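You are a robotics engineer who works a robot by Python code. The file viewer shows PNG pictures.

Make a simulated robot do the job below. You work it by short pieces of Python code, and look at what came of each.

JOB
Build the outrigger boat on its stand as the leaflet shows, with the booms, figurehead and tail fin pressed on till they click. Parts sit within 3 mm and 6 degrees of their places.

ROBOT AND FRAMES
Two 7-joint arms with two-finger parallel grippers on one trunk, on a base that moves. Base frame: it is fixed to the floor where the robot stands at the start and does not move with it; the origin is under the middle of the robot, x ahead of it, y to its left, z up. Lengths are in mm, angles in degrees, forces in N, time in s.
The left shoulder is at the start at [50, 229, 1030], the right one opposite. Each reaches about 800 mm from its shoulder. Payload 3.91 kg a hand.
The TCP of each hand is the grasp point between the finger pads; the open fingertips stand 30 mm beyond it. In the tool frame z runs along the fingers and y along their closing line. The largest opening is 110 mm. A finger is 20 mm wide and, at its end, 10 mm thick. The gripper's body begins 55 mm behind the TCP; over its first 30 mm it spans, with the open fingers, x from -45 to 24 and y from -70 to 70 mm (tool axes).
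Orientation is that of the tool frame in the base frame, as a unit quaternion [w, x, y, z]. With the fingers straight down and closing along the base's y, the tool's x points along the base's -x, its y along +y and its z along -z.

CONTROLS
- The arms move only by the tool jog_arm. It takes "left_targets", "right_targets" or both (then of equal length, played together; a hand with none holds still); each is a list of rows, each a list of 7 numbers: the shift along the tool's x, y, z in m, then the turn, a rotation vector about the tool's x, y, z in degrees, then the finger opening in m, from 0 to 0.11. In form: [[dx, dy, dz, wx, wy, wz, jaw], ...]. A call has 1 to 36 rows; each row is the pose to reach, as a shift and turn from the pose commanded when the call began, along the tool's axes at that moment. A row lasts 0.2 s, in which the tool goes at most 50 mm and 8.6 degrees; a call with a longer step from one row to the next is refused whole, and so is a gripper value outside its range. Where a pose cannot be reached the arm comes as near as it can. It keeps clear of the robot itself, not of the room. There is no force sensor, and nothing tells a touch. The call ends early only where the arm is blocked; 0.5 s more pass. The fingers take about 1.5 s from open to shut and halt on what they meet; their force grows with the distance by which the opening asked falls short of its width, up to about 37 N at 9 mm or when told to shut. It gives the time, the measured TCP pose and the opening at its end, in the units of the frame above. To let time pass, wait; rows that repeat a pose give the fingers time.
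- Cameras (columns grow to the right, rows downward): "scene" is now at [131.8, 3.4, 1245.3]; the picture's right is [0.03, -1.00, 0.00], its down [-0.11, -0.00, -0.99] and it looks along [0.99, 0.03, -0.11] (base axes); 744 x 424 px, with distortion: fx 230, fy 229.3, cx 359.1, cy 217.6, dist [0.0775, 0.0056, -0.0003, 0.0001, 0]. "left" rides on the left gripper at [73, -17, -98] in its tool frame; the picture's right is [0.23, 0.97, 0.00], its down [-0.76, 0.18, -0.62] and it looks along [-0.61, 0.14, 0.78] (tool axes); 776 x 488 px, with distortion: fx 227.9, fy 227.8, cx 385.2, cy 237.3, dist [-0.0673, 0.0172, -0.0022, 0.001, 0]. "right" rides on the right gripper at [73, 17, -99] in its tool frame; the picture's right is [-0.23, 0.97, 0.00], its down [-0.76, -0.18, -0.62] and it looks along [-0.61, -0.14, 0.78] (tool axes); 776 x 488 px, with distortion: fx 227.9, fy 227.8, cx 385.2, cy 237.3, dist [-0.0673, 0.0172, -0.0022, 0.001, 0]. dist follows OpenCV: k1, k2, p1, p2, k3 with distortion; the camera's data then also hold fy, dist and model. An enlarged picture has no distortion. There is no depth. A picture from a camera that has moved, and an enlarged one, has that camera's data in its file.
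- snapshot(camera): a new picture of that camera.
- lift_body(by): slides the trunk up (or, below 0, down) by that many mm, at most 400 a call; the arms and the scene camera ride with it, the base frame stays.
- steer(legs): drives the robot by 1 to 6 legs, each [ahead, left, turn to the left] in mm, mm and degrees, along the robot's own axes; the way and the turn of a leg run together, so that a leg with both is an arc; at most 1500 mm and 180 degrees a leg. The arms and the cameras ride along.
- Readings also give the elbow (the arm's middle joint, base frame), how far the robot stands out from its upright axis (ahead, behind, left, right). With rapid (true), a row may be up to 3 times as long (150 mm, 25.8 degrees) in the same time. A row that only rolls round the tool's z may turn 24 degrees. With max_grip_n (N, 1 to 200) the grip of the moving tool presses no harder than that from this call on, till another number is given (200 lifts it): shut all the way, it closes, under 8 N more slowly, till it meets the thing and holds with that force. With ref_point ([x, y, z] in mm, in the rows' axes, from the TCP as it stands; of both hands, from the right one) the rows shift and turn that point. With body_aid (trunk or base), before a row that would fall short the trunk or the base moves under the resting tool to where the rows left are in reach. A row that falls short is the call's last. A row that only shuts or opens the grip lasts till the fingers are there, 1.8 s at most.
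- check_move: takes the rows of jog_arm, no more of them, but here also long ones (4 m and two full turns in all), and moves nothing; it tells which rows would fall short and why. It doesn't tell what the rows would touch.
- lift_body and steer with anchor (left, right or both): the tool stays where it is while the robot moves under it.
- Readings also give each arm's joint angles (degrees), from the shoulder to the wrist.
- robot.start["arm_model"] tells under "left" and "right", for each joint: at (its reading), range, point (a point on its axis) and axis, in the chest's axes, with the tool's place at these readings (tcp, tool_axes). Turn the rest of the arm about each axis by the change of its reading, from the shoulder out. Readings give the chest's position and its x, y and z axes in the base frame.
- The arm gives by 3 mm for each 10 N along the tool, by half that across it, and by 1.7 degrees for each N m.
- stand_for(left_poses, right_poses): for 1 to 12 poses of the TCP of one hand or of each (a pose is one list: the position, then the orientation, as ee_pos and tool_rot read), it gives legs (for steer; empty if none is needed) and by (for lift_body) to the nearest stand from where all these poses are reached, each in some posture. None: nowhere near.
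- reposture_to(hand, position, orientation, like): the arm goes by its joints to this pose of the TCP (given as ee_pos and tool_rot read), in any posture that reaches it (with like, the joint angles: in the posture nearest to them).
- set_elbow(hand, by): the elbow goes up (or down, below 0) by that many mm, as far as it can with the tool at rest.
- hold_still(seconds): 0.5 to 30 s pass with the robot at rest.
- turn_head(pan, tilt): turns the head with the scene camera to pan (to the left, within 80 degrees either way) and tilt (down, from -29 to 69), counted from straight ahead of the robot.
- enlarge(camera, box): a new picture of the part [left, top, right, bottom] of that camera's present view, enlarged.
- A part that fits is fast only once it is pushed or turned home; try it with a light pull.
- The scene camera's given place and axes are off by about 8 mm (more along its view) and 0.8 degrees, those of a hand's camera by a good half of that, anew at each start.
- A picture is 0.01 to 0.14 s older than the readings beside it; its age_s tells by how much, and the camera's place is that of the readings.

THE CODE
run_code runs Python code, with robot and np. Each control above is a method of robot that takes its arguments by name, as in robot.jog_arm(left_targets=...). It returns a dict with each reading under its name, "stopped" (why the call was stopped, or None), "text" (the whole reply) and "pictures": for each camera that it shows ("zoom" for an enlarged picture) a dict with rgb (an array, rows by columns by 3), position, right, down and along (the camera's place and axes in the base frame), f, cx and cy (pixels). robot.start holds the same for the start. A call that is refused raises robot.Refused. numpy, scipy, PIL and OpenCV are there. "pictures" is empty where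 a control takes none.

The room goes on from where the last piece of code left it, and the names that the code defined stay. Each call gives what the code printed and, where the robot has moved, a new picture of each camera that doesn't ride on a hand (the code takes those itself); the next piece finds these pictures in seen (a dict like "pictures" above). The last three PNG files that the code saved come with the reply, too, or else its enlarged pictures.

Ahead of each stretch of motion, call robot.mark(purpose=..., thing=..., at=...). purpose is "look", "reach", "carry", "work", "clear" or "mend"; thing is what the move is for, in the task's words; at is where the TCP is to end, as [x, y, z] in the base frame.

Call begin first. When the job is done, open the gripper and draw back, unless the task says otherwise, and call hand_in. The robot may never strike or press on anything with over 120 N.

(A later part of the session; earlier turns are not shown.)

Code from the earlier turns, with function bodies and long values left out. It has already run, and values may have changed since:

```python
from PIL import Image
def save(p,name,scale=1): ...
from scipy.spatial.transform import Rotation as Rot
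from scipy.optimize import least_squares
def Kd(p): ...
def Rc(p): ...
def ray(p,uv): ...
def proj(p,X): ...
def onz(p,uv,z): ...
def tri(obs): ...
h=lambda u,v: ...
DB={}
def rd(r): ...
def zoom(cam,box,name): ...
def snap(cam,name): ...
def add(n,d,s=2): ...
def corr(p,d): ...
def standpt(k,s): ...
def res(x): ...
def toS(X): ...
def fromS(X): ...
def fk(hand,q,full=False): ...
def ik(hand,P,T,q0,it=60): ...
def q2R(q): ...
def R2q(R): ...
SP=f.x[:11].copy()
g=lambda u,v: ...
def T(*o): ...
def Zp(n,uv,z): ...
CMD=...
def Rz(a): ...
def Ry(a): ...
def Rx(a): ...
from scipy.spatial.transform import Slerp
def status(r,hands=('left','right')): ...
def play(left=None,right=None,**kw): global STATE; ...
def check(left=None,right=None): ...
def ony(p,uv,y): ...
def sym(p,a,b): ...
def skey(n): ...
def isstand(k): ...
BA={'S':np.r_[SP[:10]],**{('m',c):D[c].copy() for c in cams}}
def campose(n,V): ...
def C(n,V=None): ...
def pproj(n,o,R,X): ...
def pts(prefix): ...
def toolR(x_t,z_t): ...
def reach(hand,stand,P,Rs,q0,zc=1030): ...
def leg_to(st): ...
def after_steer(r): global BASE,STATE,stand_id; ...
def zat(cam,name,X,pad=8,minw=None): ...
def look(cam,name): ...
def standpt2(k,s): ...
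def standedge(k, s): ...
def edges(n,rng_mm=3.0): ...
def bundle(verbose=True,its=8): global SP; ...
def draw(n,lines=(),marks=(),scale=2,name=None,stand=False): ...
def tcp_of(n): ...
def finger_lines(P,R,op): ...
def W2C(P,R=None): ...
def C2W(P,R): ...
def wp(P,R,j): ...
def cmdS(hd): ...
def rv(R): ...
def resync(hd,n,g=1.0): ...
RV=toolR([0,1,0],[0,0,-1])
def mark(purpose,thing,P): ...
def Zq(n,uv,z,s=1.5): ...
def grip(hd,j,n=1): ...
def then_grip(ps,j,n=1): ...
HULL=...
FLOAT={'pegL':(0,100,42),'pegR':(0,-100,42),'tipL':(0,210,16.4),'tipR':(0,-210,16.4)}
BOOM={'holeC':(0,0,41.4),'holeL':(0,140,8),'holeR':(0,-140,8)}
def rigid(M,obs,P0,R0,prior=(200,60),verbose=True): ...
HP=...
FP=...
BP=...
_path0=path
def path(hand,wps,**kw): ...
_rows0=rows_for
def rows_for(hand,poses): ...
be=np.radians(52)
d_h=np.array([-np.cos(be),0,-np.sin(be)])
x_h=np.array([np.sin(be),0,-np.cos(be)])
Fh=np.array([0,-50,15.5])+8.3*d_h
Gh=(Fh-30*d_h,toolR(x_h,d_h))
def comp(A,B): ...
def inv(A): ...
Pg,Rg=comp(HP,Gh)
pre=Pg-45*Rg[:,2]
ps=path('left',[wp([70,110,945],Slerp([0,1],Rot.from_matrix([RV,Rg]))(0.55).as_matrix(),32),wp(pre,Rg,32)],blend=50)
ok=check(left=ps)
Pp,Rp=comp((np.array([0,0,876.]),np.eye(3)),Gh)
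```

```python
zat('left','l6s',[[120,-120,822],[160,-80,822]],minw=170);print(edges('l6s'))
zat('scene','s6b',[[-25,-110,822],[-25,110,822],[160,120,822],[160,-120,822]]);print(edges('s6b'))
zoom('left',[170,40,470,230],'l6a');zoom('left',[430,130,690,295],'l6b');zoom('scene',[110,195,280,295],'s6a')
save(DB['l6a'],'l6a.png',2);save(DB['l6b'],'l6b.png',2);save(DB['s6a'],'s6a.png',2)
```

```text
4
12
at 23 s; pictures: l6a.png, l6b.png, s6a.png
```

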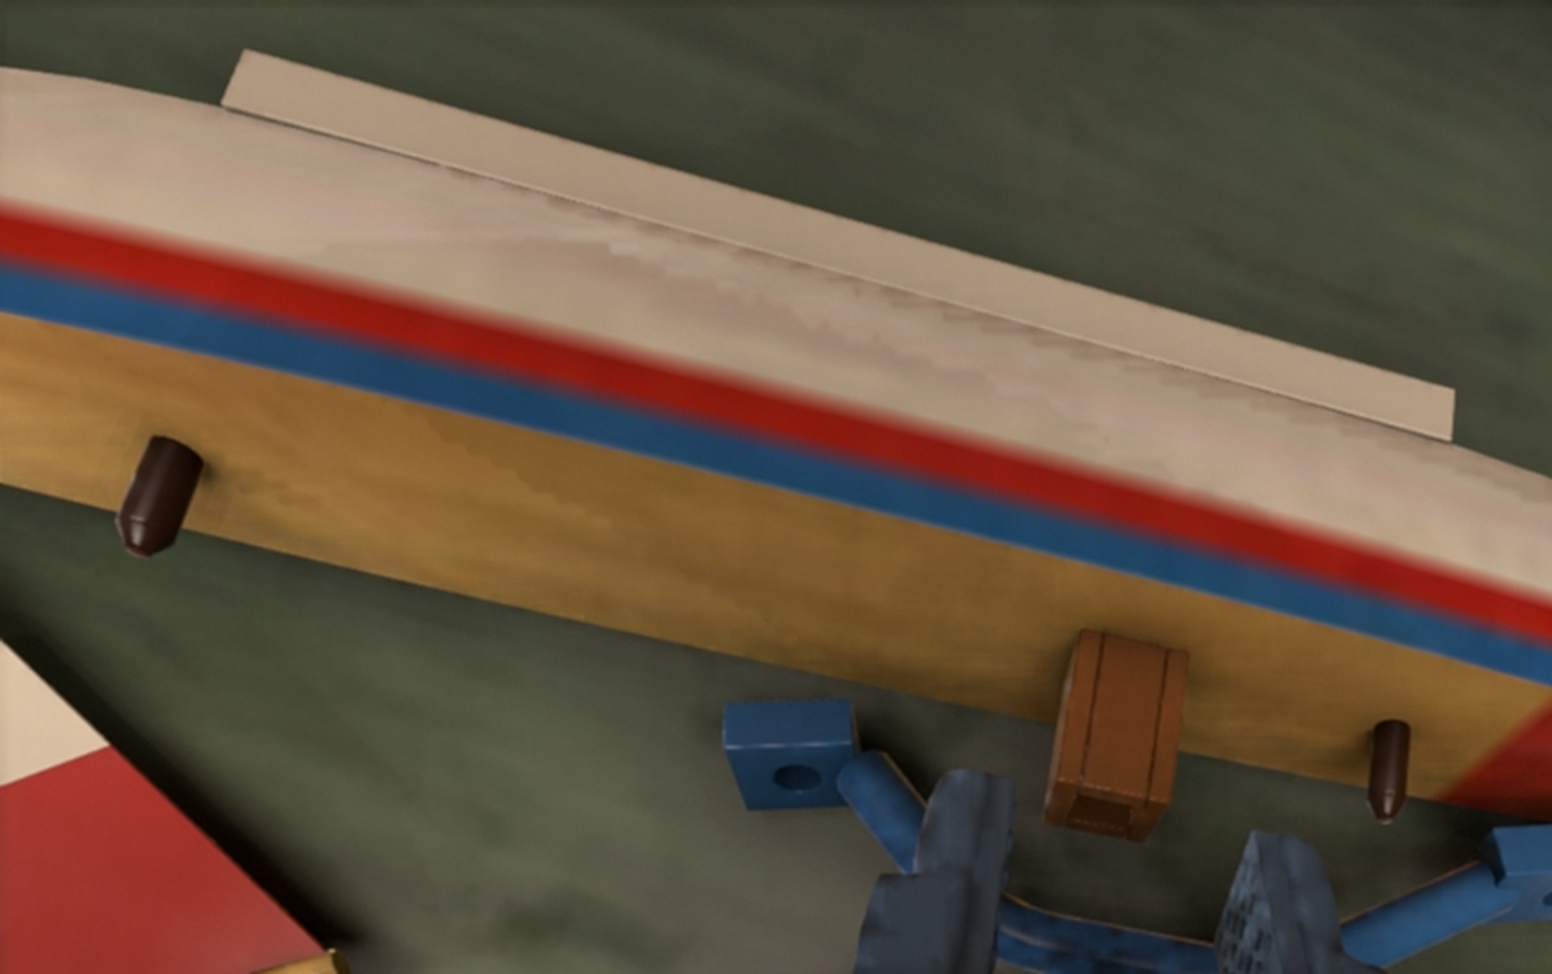

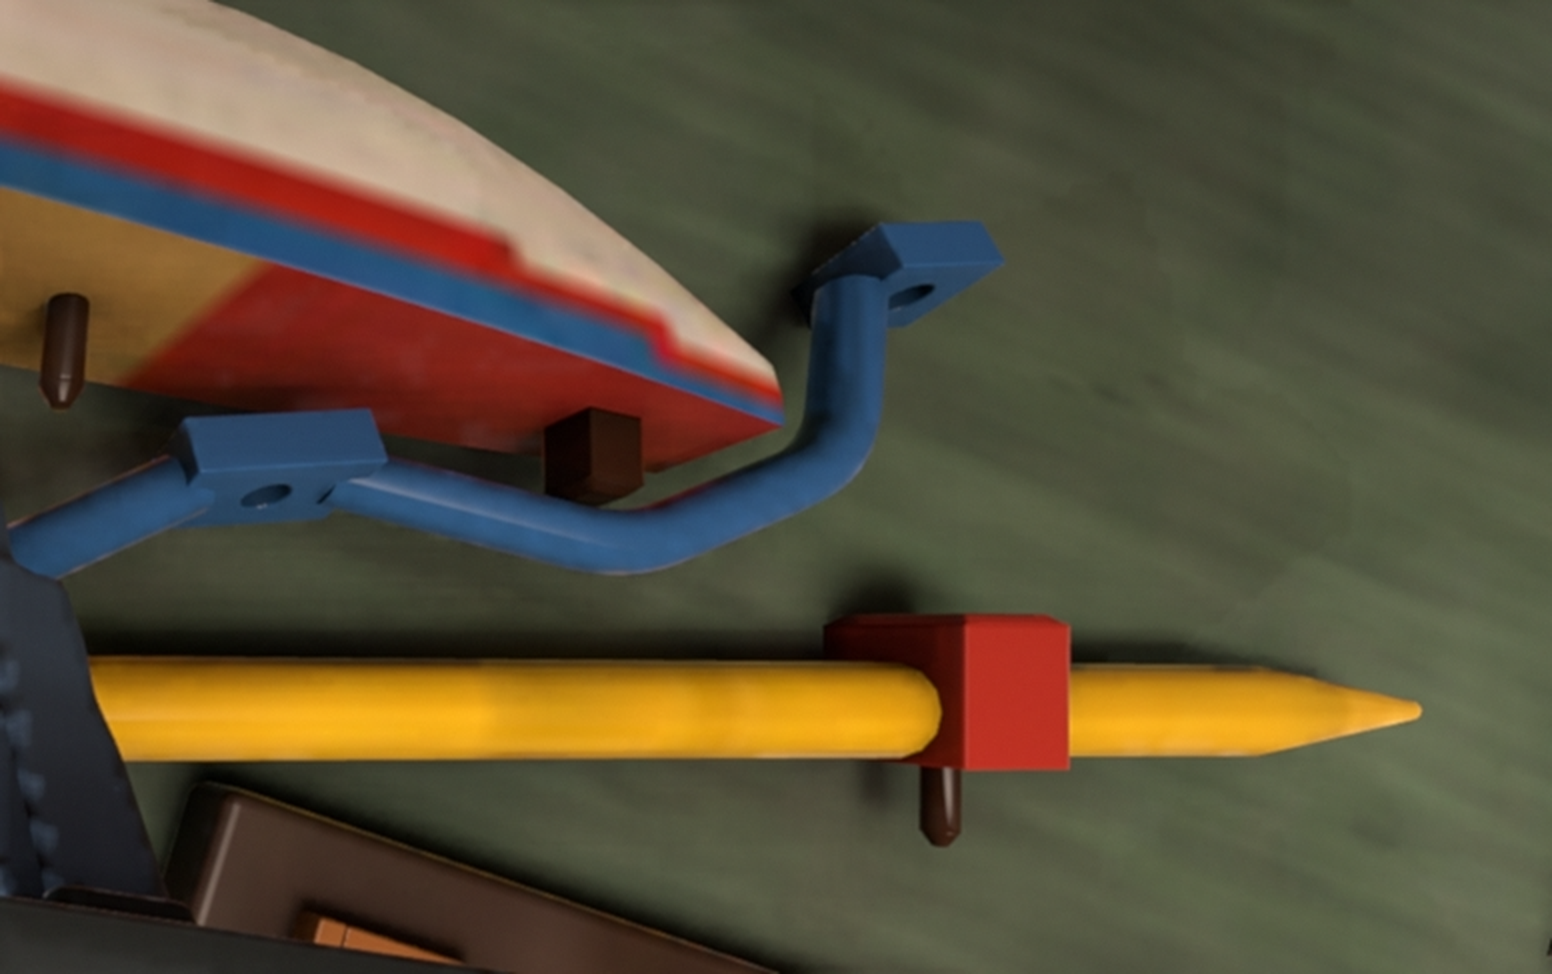

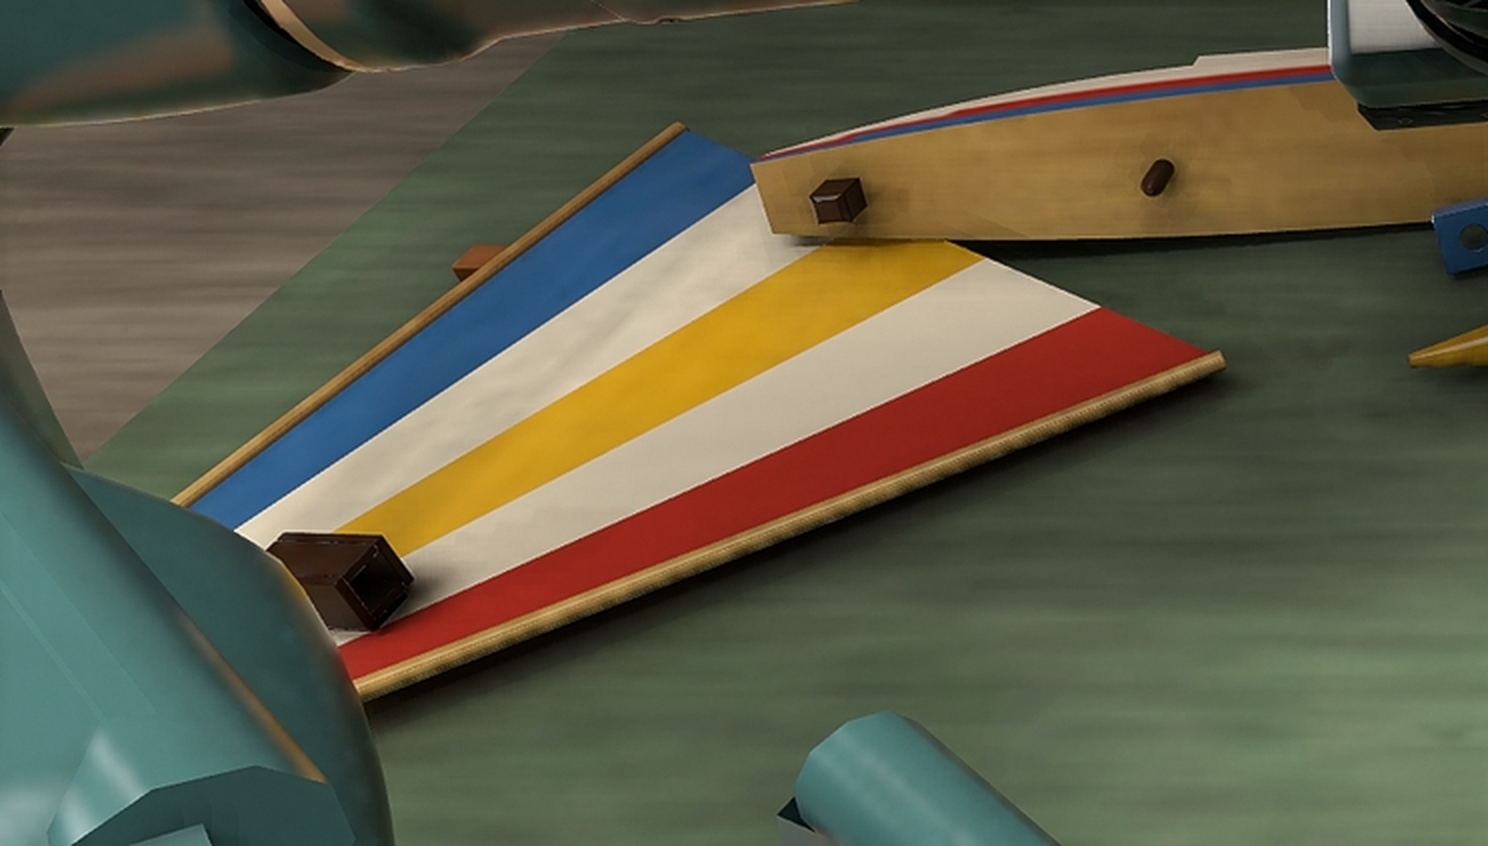

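```python
HO=[('s5b',2,{'pegA':(512,538),'pegF':(1374,475),'st_pa':(1119,477),'st_pf':(1201,470),'st_sa':(1127,544),'st_sf':(1208,539),'sb_pa':(1126,430),'sb_pf':(1204,424),'k_pa':(581,360),'k_pf':(1362,306)}),('r5b',2,{'bow_p':(1066,501)}),
 ('l6a',2,{'k_pa':(245,49),'k_pf':(1455,390),'pegA':(140,551),'pegF':(1385,820),'sb_pa':(1082,630),'sb_pf':(1188,652),'st_pa':(1053,779),'st_pf':(1170,802),'st_sf':(1143,842),'st_sa':(1044,822)}),
 ('l6b',2,{'bow_p':(782,425)}),('s6a',2,{'stern_p':(750,165),'stern_s':(773,232)})]
FO=[('s5b',2,{'tipL':(861,767)}),('s5c',2,{'pegL':(484,736),'pegR':(1294,563),'Lt_fl':(421,661),'Lt_fr':(512,646),'Lt_nl':(430,744),'Lt_nr':(522,726),'Lb_fl':(399,592),'Lb_fr':(490,576),'Rb_fl':(1187,437),'Rb_fr':(1268,422),'Rt_fr':(1311,478),'Rt_fl':(1227,492),'Rt_nl':(1224,576)}),('r5b',2,{'tipR':(395,886),'pegR':(635,583),'Rt_nr':(603,622),'Rt_fr':(666,644),'Rb_fr':(712,672),'Rb_fl':(781,609),'Rt_fl':(729,577),'Rt_nl':(665,561)}),
 ('l6b',2,{'tipR':(1420,710),'pegR':(943,845),'Rt_fl':(966,769),'Rt_fr':(1070,769),'Rb_fl':(966,616),'Rb_fr':(1070,622)})]
BO=[('s5c',2,{'holeC':(651,493),'holeL':(58,601),'Ct_fl':(578,470),'Ct_fr':(704,444),'Ct_nr':(718,515),'Ct_nl':(597,546),'Lt_nl':(22,651),'Lt_fl':(5,574)}),('r5b',2,{'holeC':(1373,150),'holeR':(848,684),'Ct_nr':(1248,217),'Rt_nr':(785,701),'Rt_nl':(847,644)}),
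 ('l6a',2,{'holeL':(798,777),'Lt_fl':(725,747),'Lt_fr':(856,741),'Lb_fl':(725,704),'Lb_fr':(851,701),'Lt_nl':(747,809)}),('l6b',2,{'holeC':(266,496),'Ct_fl':(200,474),'Ct_fr':(387,460),'Cb_fl':(184,418),'Cb_fr':(370,409),'holeR':(911,297),'Rt_fl':(903,264),'Rt_fr':(1004,262),'Rb_fr':(981,222),'Rb_fl':(884,223)})]
for pre_,O in(('h2.',HO),('f1b.',FO),('b1b.',BO)):
    for n,s,d in O: add(n,{pre_+k:v for k,v in d.items()},s)
bundle(1)
HP=rigid(HULL,HO,*HP);FP=rigid(FLOAT,FO,*FP);BP=rigid(BOOM,BO,*BP)
for pre_,M,PP in(('h2.',HULL,HP),('f1b.',FLOAT,FP),('b1b.',BOOM,BP)):
    for k in M:
        if pre_+k in BA: X=toS(BA[pre_+k]); print(pre_+k,X,'own',PP[1].T@(X-PP[0]),M[k])
resync('left','L6',0)
```

```text
med res 0.27 stand [806.72 279.08 822.12  13.21 140.09  99.9   37.19  33.17  43.23 210.95   4.82] +- [0.92 0.82 1.1  0.08 0.19 0.14]
scene [ -2.69  -2.67 -12.78   0.04  -0.47   0.03] +- [0.8  0.79 0.78 0.04 0.07 0.06]
left [ -0.61  -1.02 -10.87  -0.24   0.3    0.14] +- [0.59 0.65 0.97 0.07 0.08 0.08]
right [-0.19  2.01  5.47 -0.02 -0.37 -0.05] +- [0.85 0.92 1.13 0.09 0.1  0.1 ]
('b', 1) [-0.62  0.06  0.05]
  bad l0a [('NR.nl', np.float64(2.1))] 0/8 edges
  bad l1a [('C.nl', np.float64(2.4))] 0/16 edges
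  bad s0b [('b1.holeR', np.float64(2.2))] 0/0 edges
  bad r0b [('h.pegA', np.float64(2.7)), ('h.sock_b_nl', np.float64(2.1))] 0/0 edges
  bad r5b [('f1b.Rt_fl', np.float64(2.3))] 0/7 edges
P [223.67 291.4  828.9 ] yaw,pitch(u),roll(v) [  8.63   1.   -78.05] sd [0.09 0.07 0.12 0.05 0.14 0.05] med 0.82 []
P [217.99 101.27 811.36] yaw,pitch(u),roll(v) [ 17.78  -0.4  -89.48] sd [0.32 0.08 0.28 0.16 0.28 0.15] med 1.22 [(('s5b', 'tipL'), 2.0), (('s5c', 'Lt_fl'), 2.2), (('s5c', 'Lt_fr'), 3.0), (('r5b', 'Rt_fl'), 2.9), (('l6b', 'tipR'), 2.7), (('l6b', 'Rb_fl'), 2.3)]
P [257.46 165.12 808.92] yaw,pitch(u),roll(v) [ 22.79   0.02 -67.59] sd [0.1  0.07 0.14 0.13 0.23 0.04] med 1.08 [(('l6a', 'Lt_fr'), 2.1), (('l6a', 'Lb_fl'), 2.0), (('l6b', 'Ct_fl'), 3.1), (('l6b', 'Cb_fl'), 2.9), (('l6b', 'Cb_fr'), 2.6), (('l6b', 'holeR'), 3.4), (('l6b', 'Rb_fl'), 2.4)]
h2.pegA [191.53 387.32 834.88] own [ 0.54 99.74 17.88] (0, 100, 18)
h2.pegF [221.35 189.71 831.02] own [   0.15 -100.14   17.97] (0, -100, 18)
h2.bow_p [259.33  74.52 837.  ] own [  12.24 -219.61   -0.17] (12, -220, 0)
h2.st_pa [205.2  247.58 842.01] own [  8.37 -40.33  27.15] (9.35, -40.65, 27.3)
h2.sb_pa [231.2  251.06 837.72] own [  9.61 -40.86   0.61] (9.35, -40.65, 0)
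h2.k_pa [269.91 399.45 833.86] own [ 15.97  99.95 -59.93] (16, 100, -60)
h2.st_pf [208.31 228.51 841.8 ] own [  8.54 -59.64  26.98] (9.35, -59.35, 27.3)
h2.sb_pf [234.64 232.98 836.87] own [  9.25 -59.26  -0.17] (9.35, -59.35, 0)
h2.k_pf [300.   201.77 830.41] own [  16.03 -100.03  -59.99] (16, -100, -60)
h2.st_sa [201.22 246.78 825.42] own [ -8.7  -40.8   27.69] (-9.35, -40.65, 27.3)
h2.st_sf [204.22 228.65 824.34] own [ -9.38 -59.19  27.29] (-9.35, -59.35, 27.3)
f1b.pegR [208.62  -6.83 812.57] own [   0.13 -100.08   41.93] (0, -100, 42)
f1b.tipR [ 266.93 -103.32  813.68] own [   0.71 -209.77   15.87] (0, -210, 16.4)
f1b.Rt_fl [220.15   8.55 825.09] own [ 12.87 -89.05  26.37] (13, -89, 26)
f1b.Rb_fl [245.99  16.43 824.48] own [ 12.5  -89.42  -0.65] (13, -89, 0)
f1b.Rt_fr [226.76 -12.11 825.32] own [  12.95 -110.74   26.38] (13, -111, 26)
f1b.Rb_fr [251.9   -4.38 824.85] own [  12.71 -111.05    0.08] (13, -111, 0)
f1b.Rt_nl [219.72   8.05 800.25] own [-11.98 -89.22  26.71] (-13, -89, 26)
b1b.holeC [221.68 149.95 825.04] own [ 0.09 -0.11 42.08] (0, 0, 41.4)
b1b.holeL [196.19 291.26 812.22] own [  0.11 140.03   8.28] (0, 140, 8)
b1b.holeR [304.33  32.79 812.92] own [   0.67 -140.15    9.  ] (0, -140, 8)
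b1b.Lt_fl [195.54 302.45 820.96] own [  9.61 150.6    8.16] (9.75, 150.75, 8)
b1b.Ct_fl [218.25 166.5  834.79] own [10.33 16.48 42.78] (9.75, 16, 41.4)
b1b.Ct_fr [231.43 136.73 833.23] own [  9.14 -16.08  41.63] (9.75, -16, 41.4)
b1b.Lt_nl [188.64 299.93 802.95] own [ -9.84 150.94   8.07] (-9.75, 150.75, 8)
b1b.Ct_nr [224.58 133.95 816.27] own [ -9.36 -15.99  41.99] (-9.75, -16, 41.4)
left seen [173.54 232.2  884.79] minus cmd [ 0.06 -0.01  2.61] [-0.1   0.34 -0.04]
at 23 s; pictures: none, as the robot has not moved
```

```python
Pg,Rg=comp(HP,Gh)
play(left=path('left',[wp(Pg+[-0.3,0,-1.2],Rot.from_rotvec(np.radians([0.1,-0.2,0])).as_matrix()@Rg,32)],v=80))
look('left','L7'); P,R=tcp_of('L7'); print('off',P-Pg,rv(R@Rg.T),'in hull frame',comp(inv(HP),(P,R))[0],Gh[0])
zoom('left',[290,150,490,280],'l7a');save(DB['l7a'],'l7a.png',1.5)
```

```text
t=24.0 stopped=None
 left: S=[202.08 236.9  848.9 ] err(S)=[-0.75  0.41  2.25] rot=[ 0.09 -0.09  0.23] open=32.4 q=[110.5, 84.7, -119.4, 123.1, 45.7, -79.3, -91.0] elbow=[ -22.86  494.64 1037.8 ]
 chest=[381.2, 295.8, 1031.6] base=[380.4, 298.1, -22.3]
["left joints allow a turn about the tool's z of: [80.0, -260.0]"]
off [ 0.07  1.16 -0.34] [ 0.3  -0.35  0.1 ] in hull frame [ 13.05 -48.87  32.29] [ 13.36 -50.    32.6 ]
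at 24 s; pictures: scene, l7a.png
```

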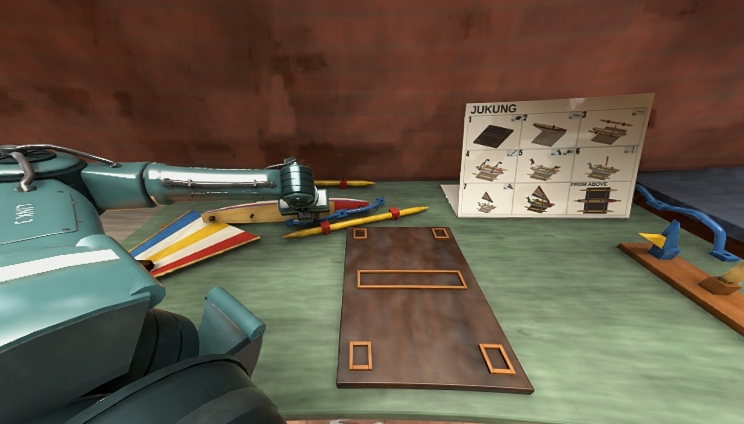

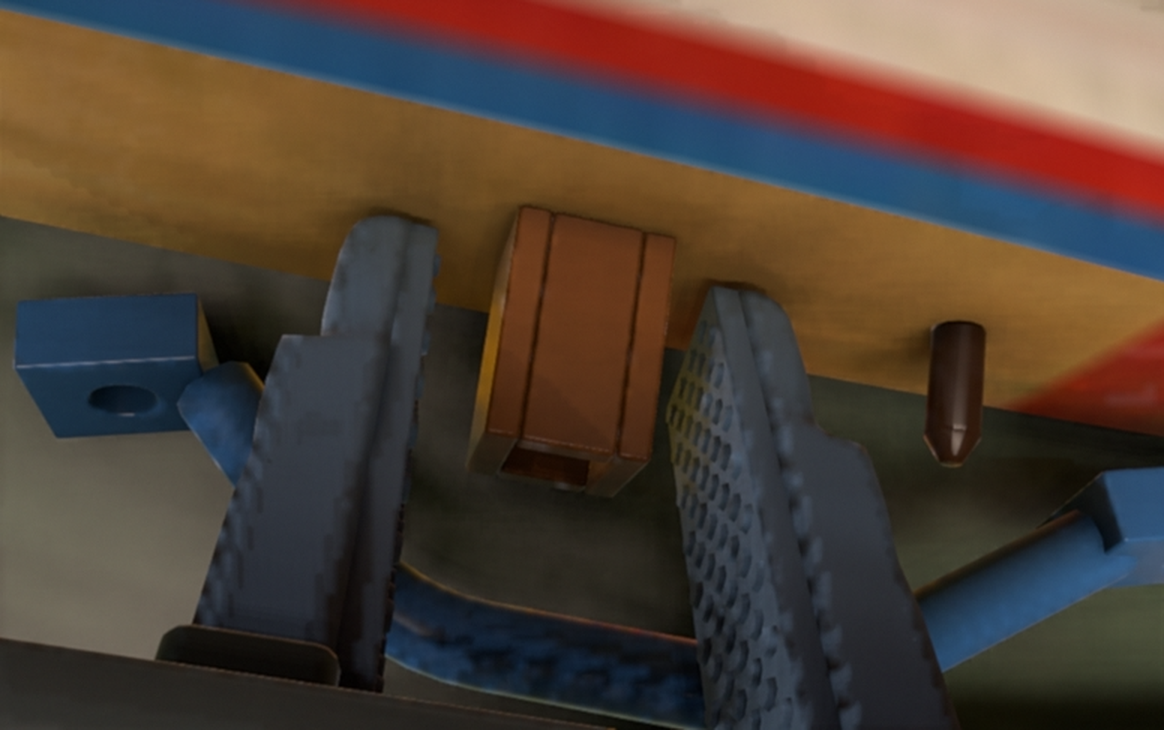

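```python
play(left=grip('left',0,2))
Pc,Rc0=cmdS('left')
play(left=path('left',[wp(Pc+[6,1,26],Rc0,0)],v=60))
look('left','L8');look('scene','S8')
zoom('left',[150,40,570,300],'l8a');save(DB['l8a'],'l8a.png',2)
zoom('scene',[190,170,390,260],'s8a');save(DB['s8a'],'s8a.png',1.5)
```

```text
t=25.0 stopped=None
 left: S=[202.06 236.8  849.  ] err(S)=[-0.78  0.31  2.35] rot=[ 0.13 -0.08  0.12] open=18.8 q=[110.5, 84.7, -119.4, 123.1, 45.7, -79.2, -91.0] elbow=[ -22.27  499.33 1039.9 ]
 chest=[381.2, 295.8, 1031.6] base=[380.4, 298.1, -22.3]
["left joints allow a turn about the tool's z of: [80.0, -260.0]"]
t=26.3 stopped=None
 left: S=[207.51 237.27 873.1 ] err(S)=[-1.33 -0.22  0.45] rot=[-0.14 -0.02  0.16] open=18.8 q=[112.7, 84.7, -116.3, 122.4, 49.5, -81.8, -94.5] elbow=[ -22.07  496.71 1040.1 ]
 chest=[381.5, 295.9, 1031.6] base=[380.4, 298.1, -22.3]
["left joints allow a turn about the tool's z of: [80.0, -260.0]"]
at 26 s; pictures: scene, l8a.png, s8a.png
```

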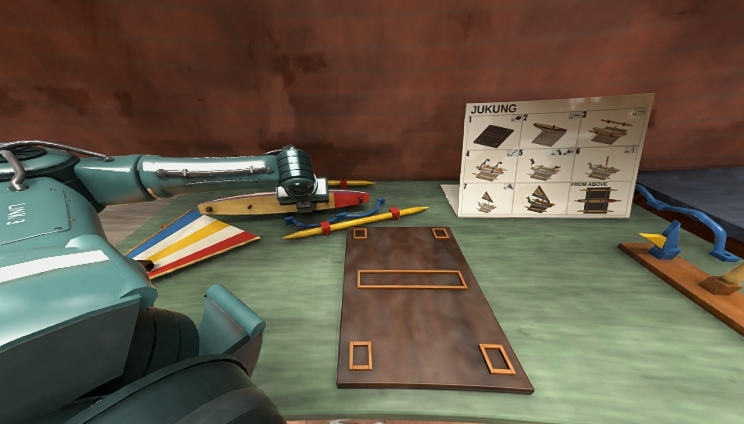

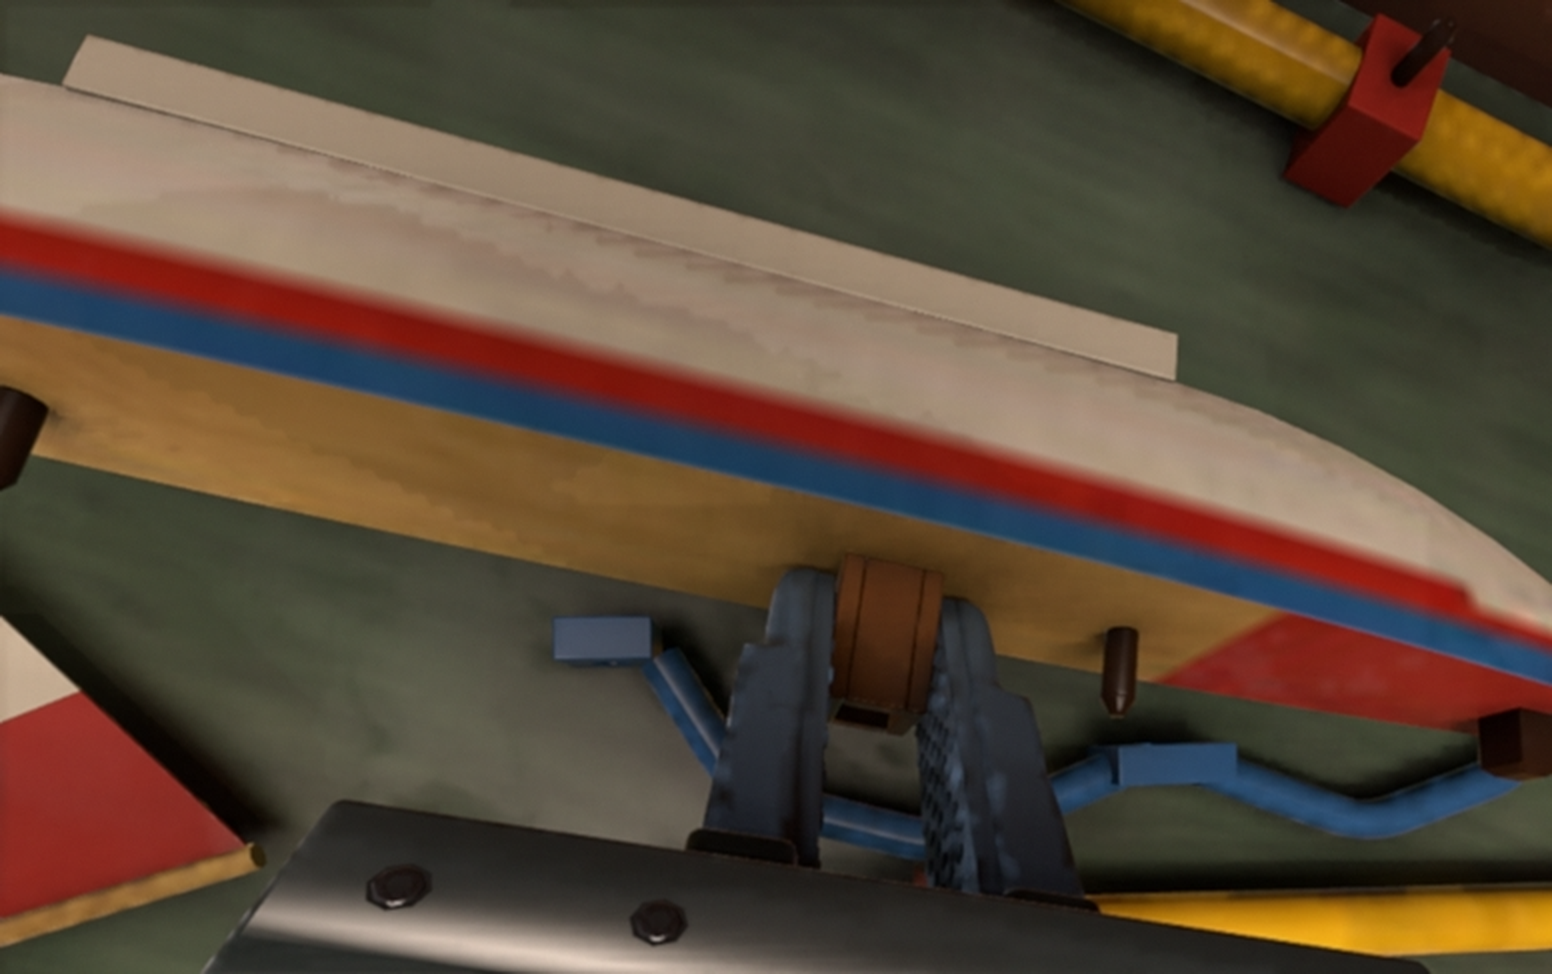

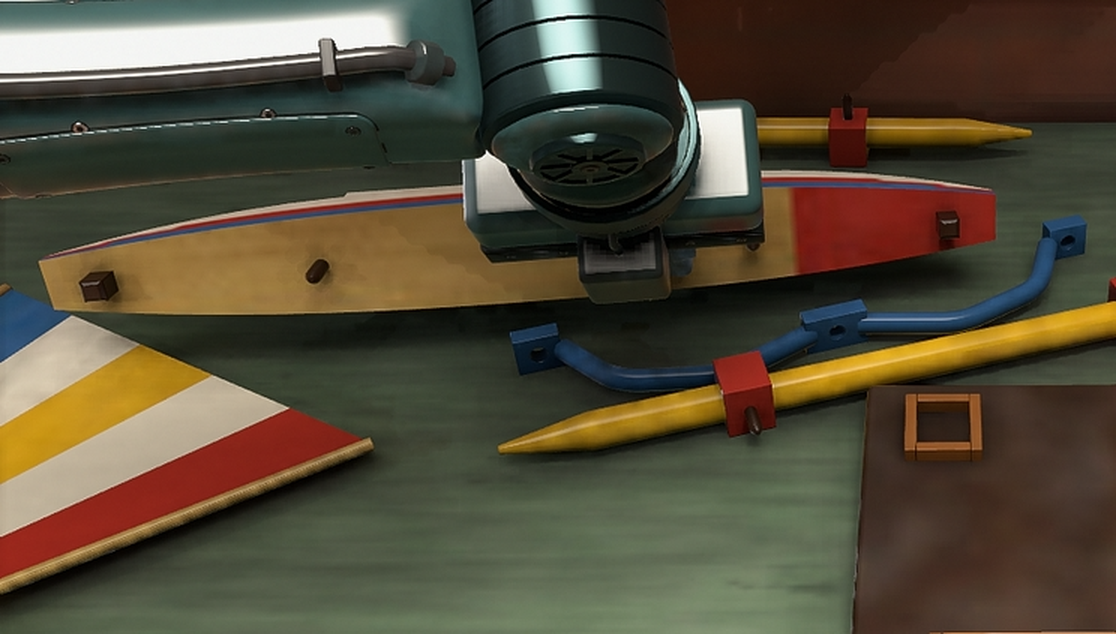

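```python
T8=tcp_of('L8')
H8=rigid(HULL,[('l8a',2,{'k_pa':(88,35),'k_pf':(1177,335),'pegF':(1118,715),'sb_pa':(846,554),'sb_pf':(942,574),'st_pa':(833,695),'st_pf':(925,712),'st_sf':(905,735)}),('s8a',1.5,{'stern_p':(38,261),'stern_s':(54,311),'bow_p':(995,195),'bow_s':(995,240)})],*comp(T8,inv(Gh)))
G8=comp(inv(H8),T8); print(G8[0],Gh[0],rv(G8[1]@Gh[1].T))
Pp,Rp=comp((np.array([0,0,876.+22]),np.eye(3)),G8); Pc,Rc0=cmdS('left')
sl=Slerp([0,1],Rot.from_matrix([Rc0,Rp]))
ps=path('left',[wp(Pc+[2,0,45],sl(0.08).as_matrix(),0),wp([150,150,965],sl(0.6).as_matrix(),0),wp(Pp+[10,10,35],sl(.97).as_matrix(),0),wp(Pp,Rp,0)],v=130,w=28,blend=30)
# lowest hull points along the way
K=np.array([HULL[k] for k in['k_pa','k_pf','k_sa','k_sf','stern_s','bow_s']])
for P,R,_ in ps[::2]:
    Hh=comp(C2W(P,R),inv(G8)); X=K@Hh[1].T+Hh[0]; print(Hh[0].round(),X[:,2].min().round(),end=' | ')
check(left=ps)
```

```text
P [227.04 291.38 854.53] yaw,pitch(u),roll(v) [  8.59   0.82 -77.65] sd [0.13 0.15 0.32 0.11 0.32 0.09] med 1.11 [(('l8a', 'st_pa'), 4.7)]
[ 13.23 -49.63  31.62] [ 13.36 -50.    32.6 ] [ 0.32 -0.56 -0.23]
[229. 292. 860.] 829.0 | [225. 286. 893.] 855.0 | [207. 265. 905.] 859.0 | [187. 241. 915.] 860.0 | [166. 217. 925.] 865.0 | [142. 187. 932.] 869.0 | [111. 145. 932.] 868.0 | [ 80. 104. 932.] 868.0 | [ 49.  62. 932.] 869.0 | [ 20.  22. 930.] 868.0 | [  2.   2. 904.] 844.0 | 22 rows: every row is in reach
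at 26 s; pictures: scene
```

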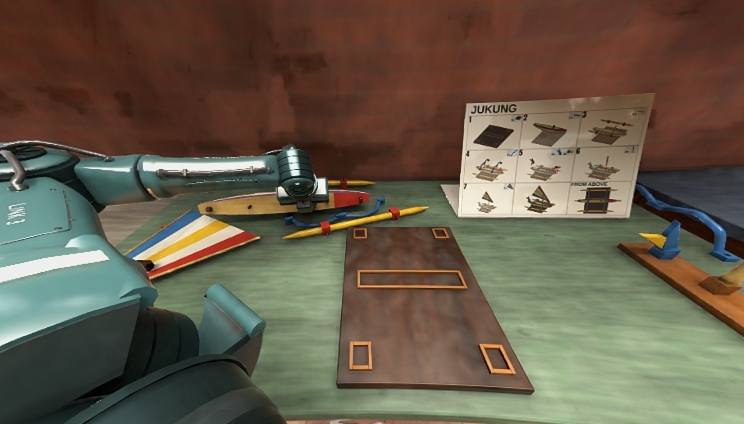

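```python
Pp,Rp=comp((np.array([0,0,892.]),np.eye(3)),G8)
ps=path('left',[wp(Pc+[2,0,45],sl(0.08).as_matrix(),0),wp([150,150,965],sl(0.6).as_matrix(),0),wp(Pp+[10,10,40],sl(.97).as_matrix(),0),wp(Pp,Rp,0)],v=130,w=28,blend=30)
mark('carry','hull',Pp-[0,0,16]); play(left=ps)
look('left','L9');look('scene','S9');look('right','R9')
zat('scene','s9a',[[-20,115,815],[-20,-115,815],[0,0,890]]);save(DB['s9a'],'s9a.png',2);save(DB['L9'],'L9.png',2)
```

```text
t=31.2 stopped=None
 left: S=[ 12.78 -50.44 922.6 ] err(S)=[-0.88 -0.21 -1.02] rot=[ 0.16 -0.12  0.25] open=18.7 q=[102.8, 32.8, -102.4, 81.1, 138.2, -92.3, -98.2] elbow=[  66.48  240.8  1086.8 ]
 chest=[380.7, 295.0, 1032.6] base=[380.4, 298.1, -22.3]
["left joints allow a turn about the tool's z of: [80.0, -290.0]"]
at 31 s; pictures: scene, s9a.png, L9.png
```

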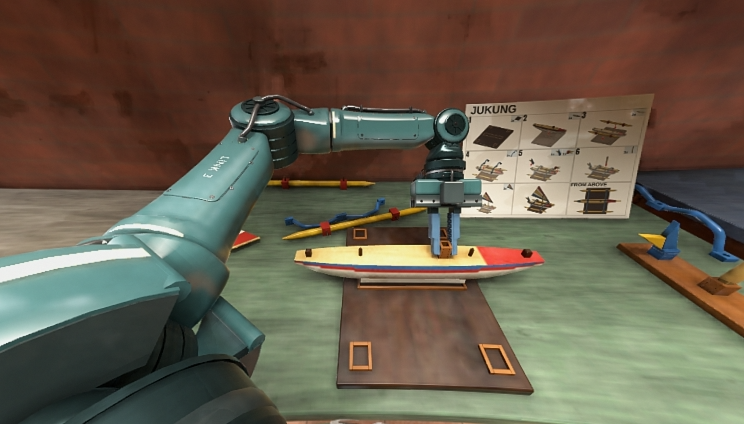

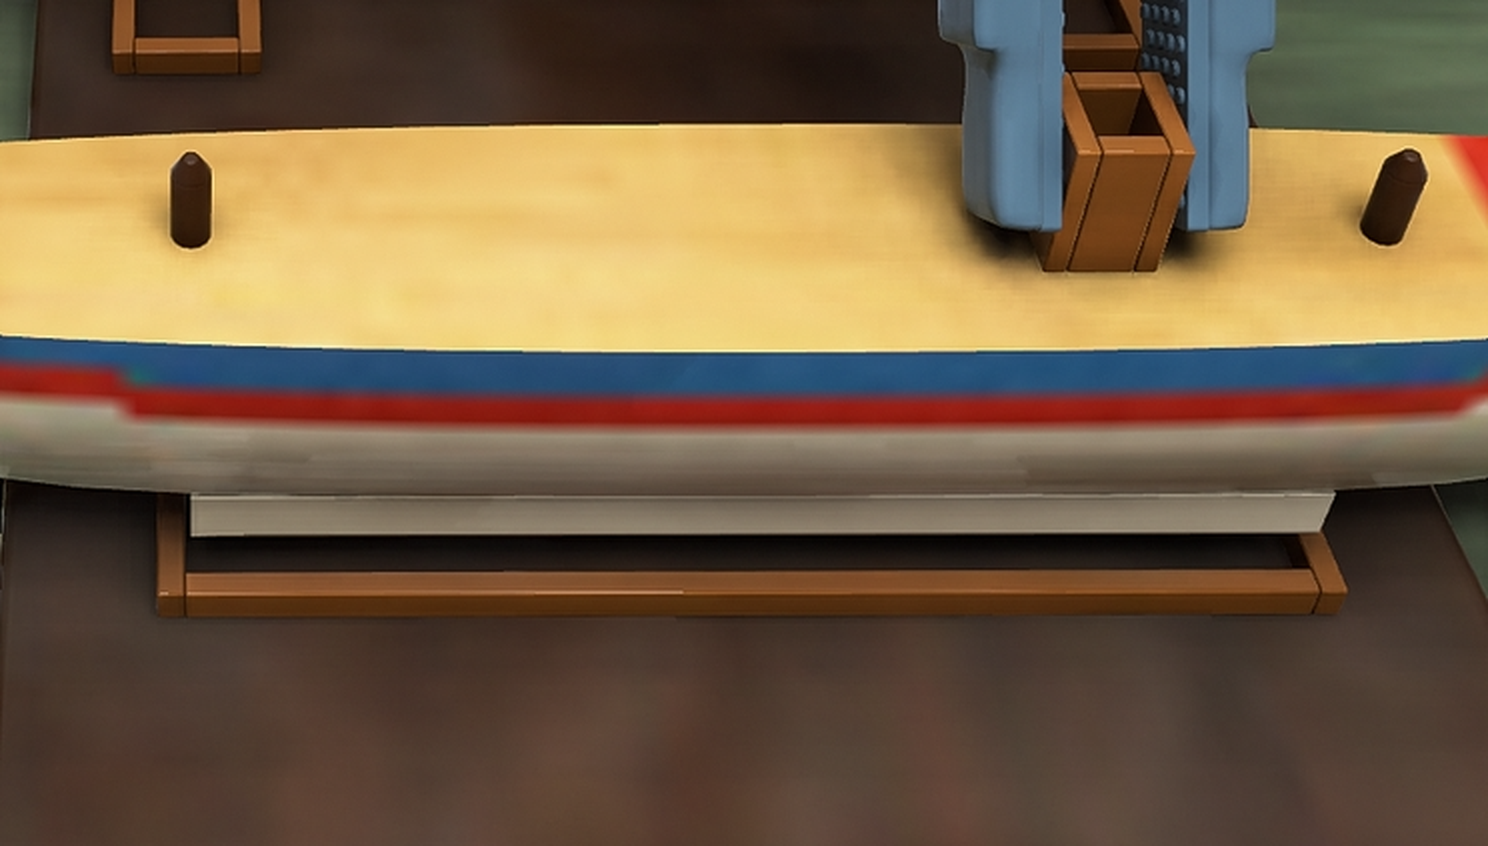

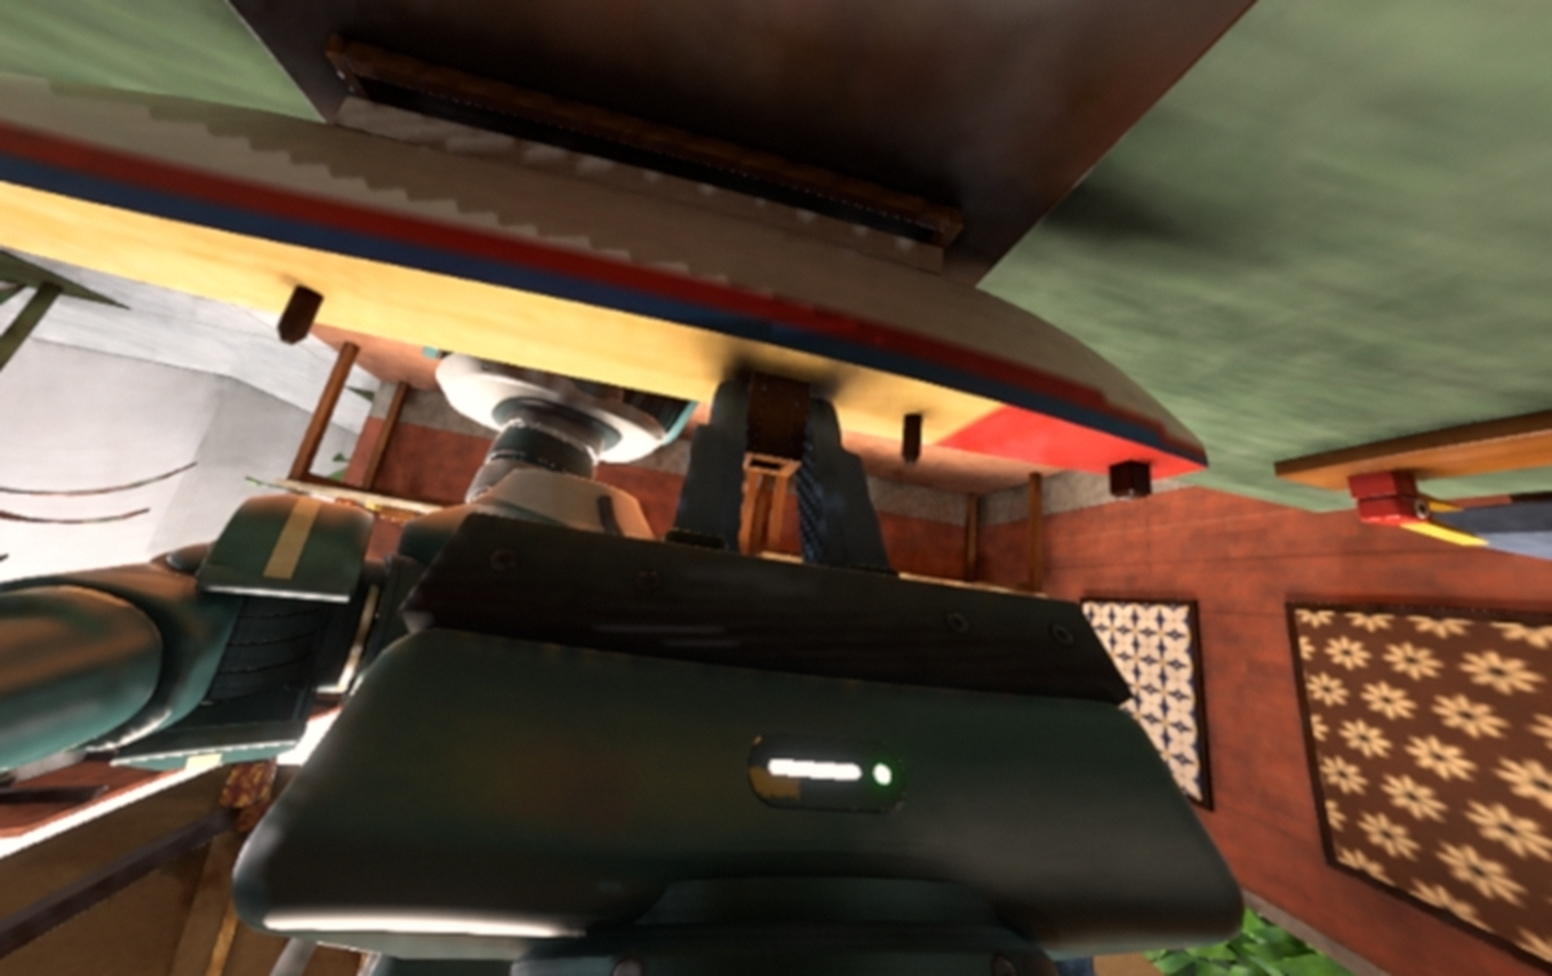

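```python
def gam(n,s=1.5,g=0.6):
    im=np.asarray(DB[n]['rgb'],float);Image.fromarray(np.clip(255*(im/255)**g,0,255).astype(np.uint8)).resize((int(im.shape[1]*s),int(im.shape[0]*s)),Image.BICUBIC).save(n+'.png')
zoom('left',[130,0,260,82],'l9a');zoom('left',[400,75,530,157],'l9b');gam('l9a',1.5);gam('l9b',1.5)
zat('scene','s9b',[[-160,-120,822],[-160,120,822],[-110,0,822]]);print(edges('s9b'),edges('s9a'))
```

```text
8 5
at 31 s; pictures: l9a.png, l9b.png
```

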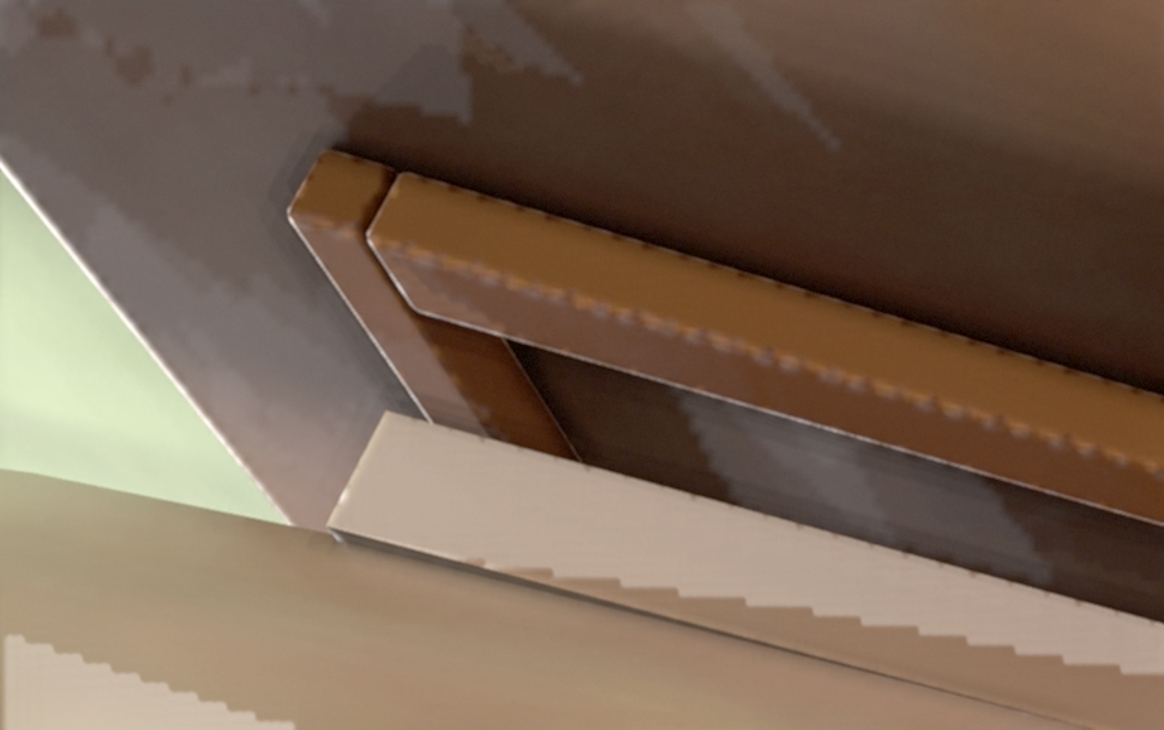

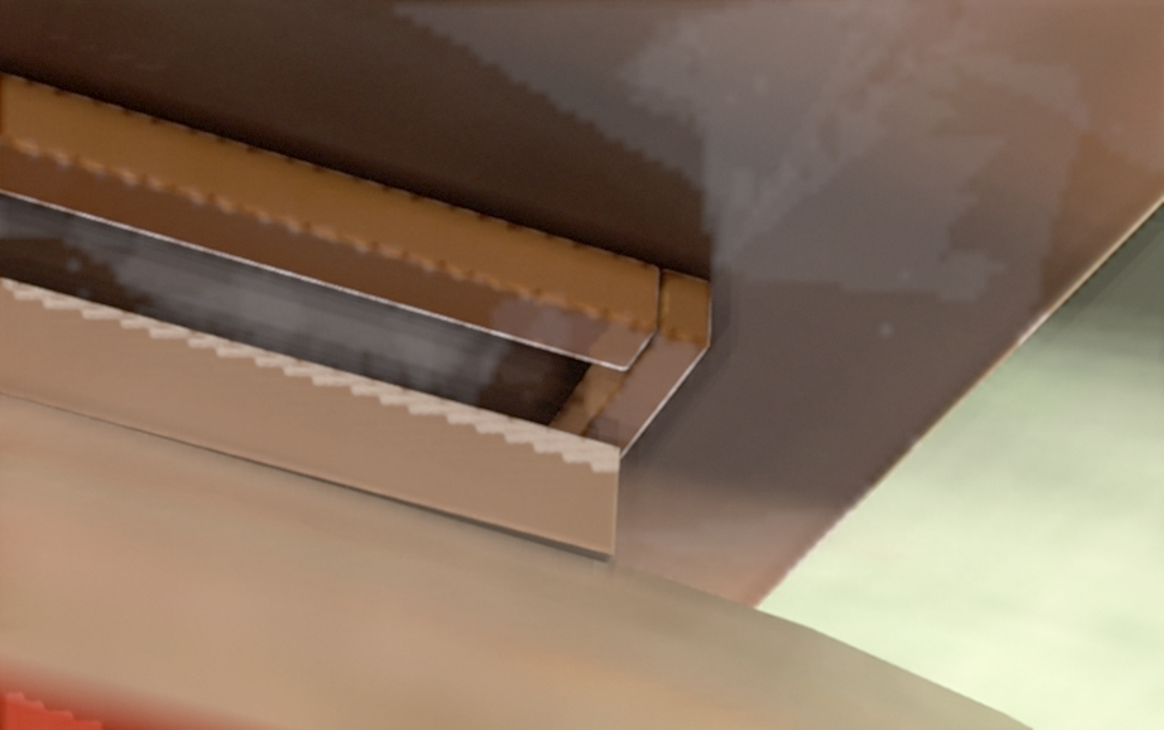

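```python
add('l9a',{'C.fl':(286,212)},1.5);add('l9b',{'C.fr':(711,346)},1.5);add('s9a',{'C.nl':(157,594),'C.nr':(1347,591)})
bundle(0)
O9=[('l9a',1.5,{'k_pa':(387,410)}),('l9b',1.5,{'k_pf':(621,447)}),('s9a',2,{'k_sa':(191,537),'k_sf':(1321,533),'pegA':(190,159),'pegF':(1412,155),'st_sa':(1078,153),'st_sf':(1195,153),'st_pa':(1047,71) if 0 else (1047,71),'sb_sa':(1044,271),'sb_sf':(1156,271),'st_pf':(1157,71)})]
del O9[2][2]['st_pa']
T9=tcp_of('L9'); H9=rigid(HULL,O9,*comp(T9,inv(G8)))
print('expected',comp(T9,inv(G8))[0],rv(comp(T9,inv(G8))[1]))
for k in['k_pa','k_pf','k_sa','k_sf']: print(k,H9[1]@HULL[k]+H9[0])
resync('left','L9',0)
print('pocket floor',tri([(C('s9a'),g(160,616))]+[(C('s0a'),g(0,0))])[0] if 0 else '', [Zq('l9a',(328,150),z) for z in(815,816)])
```

```text
med res 0.26 stand [806.14 279.11 822.88  13.21 140.03  99.85  37.15  33.13  43.18 210.82   4.79] +- [0.77 0.79 0.81 0.08 0.18 0.13]
  bad l0a [('NR.nl', np.float64(2.1))] 0/8 edges
  bad l1a [('C.nl', np.float64(2.4))] 0/16 edges
  bad s0b [('b1.holeR', np.float64(2.2))] 0/0 edges
  bad r0b [('h.pegA', np.float64(2.8)), ('h.sock_b_nl', np.float64(2.1))] 0/0 edges
  bad r5b [('f1b.Rb_fl', np.float64(2.0)), ('f1b.Rt_fl', np.float64(2.3))] 0/7 edges
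P [  0.51  -0.67 891.22] yaw,pitch(u),roll(v) [ 0.16  0.22 -0.04] sd [0.11 0.08 0.07 0.05 0.15 0.05] med 1.01 []
expected [ -0.29  -0.87 890.77] [ 0.11 -0.32  0.18]
k_pa [ 16.27  99.61 831.62]
k_pf [  16.84 -100.39  830.85]
k_sa [-15.73  99.51 831.6 ]
k_sf [ -15.15 -100.48  830.83]
left seen [ 12.91 -50.52 922.37] minus cmd [-0.69 -0.56 -1.26] [ 0.11 -0.32  0.18]
pocket floor  [array([ 20.36, 106.48, 815.  ]), array([ 21.2 , 105.53, 816.  ])]
at 31 s; pictures: none, as the robot has not moved
```

```python
def corrected(hd,cur,tgt):
    """command pose that takes a held part from its measured pose to a target pose"""
    return comp(comp(tgt,inv(cur)),cmdS(hd))
ZT=SP[2]
A=corrected('left',H9,(np.array([0,0,ZT+60+3]),np.eye(3))); B=corrected('left',H9,(np.array([0,0,ZT-6+60-.3]),np.eye(3)))
play(left=path('left',[wp(*A,0),wp(*B,0)],v=15))
look('left','L10');look('scene','S10')
zat('scene','s10a',[[-20,115,815],[-20,-115,815],[0,0,880]]);save(DB['s10a'],'s10a.png',2)
zoom('left',[120,20,520,270],'l10a');gam('l10a',1.5); resync('left','L10',0)
```

```text
t=32.8 stopped=None
 left: S=[ 13.57 -49.21 910.4 ] err(S)=[-0.03  0.42  1.24] rot=[0.06 0.22 0.28] open=18.7 q=[101.2, 33.3, -102.3, 81.4, 137.3, -91.4, -99.0] elbow=[  70.29  244.5  1083.6 ]
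 chest=[380.7, 295.0, 1032.6] base=[380.4, 298.1, -22.3]
["left joints allow a turn about the tool's z of: [80.0, -290.0]"]
left seen [ 12.95 -49.31 910.09] minus cmd [-0.03 -0.1   0.93] [0.16 0.   0.21]
at 33 s; pictures: scene, s10a.png, l10a.png
```

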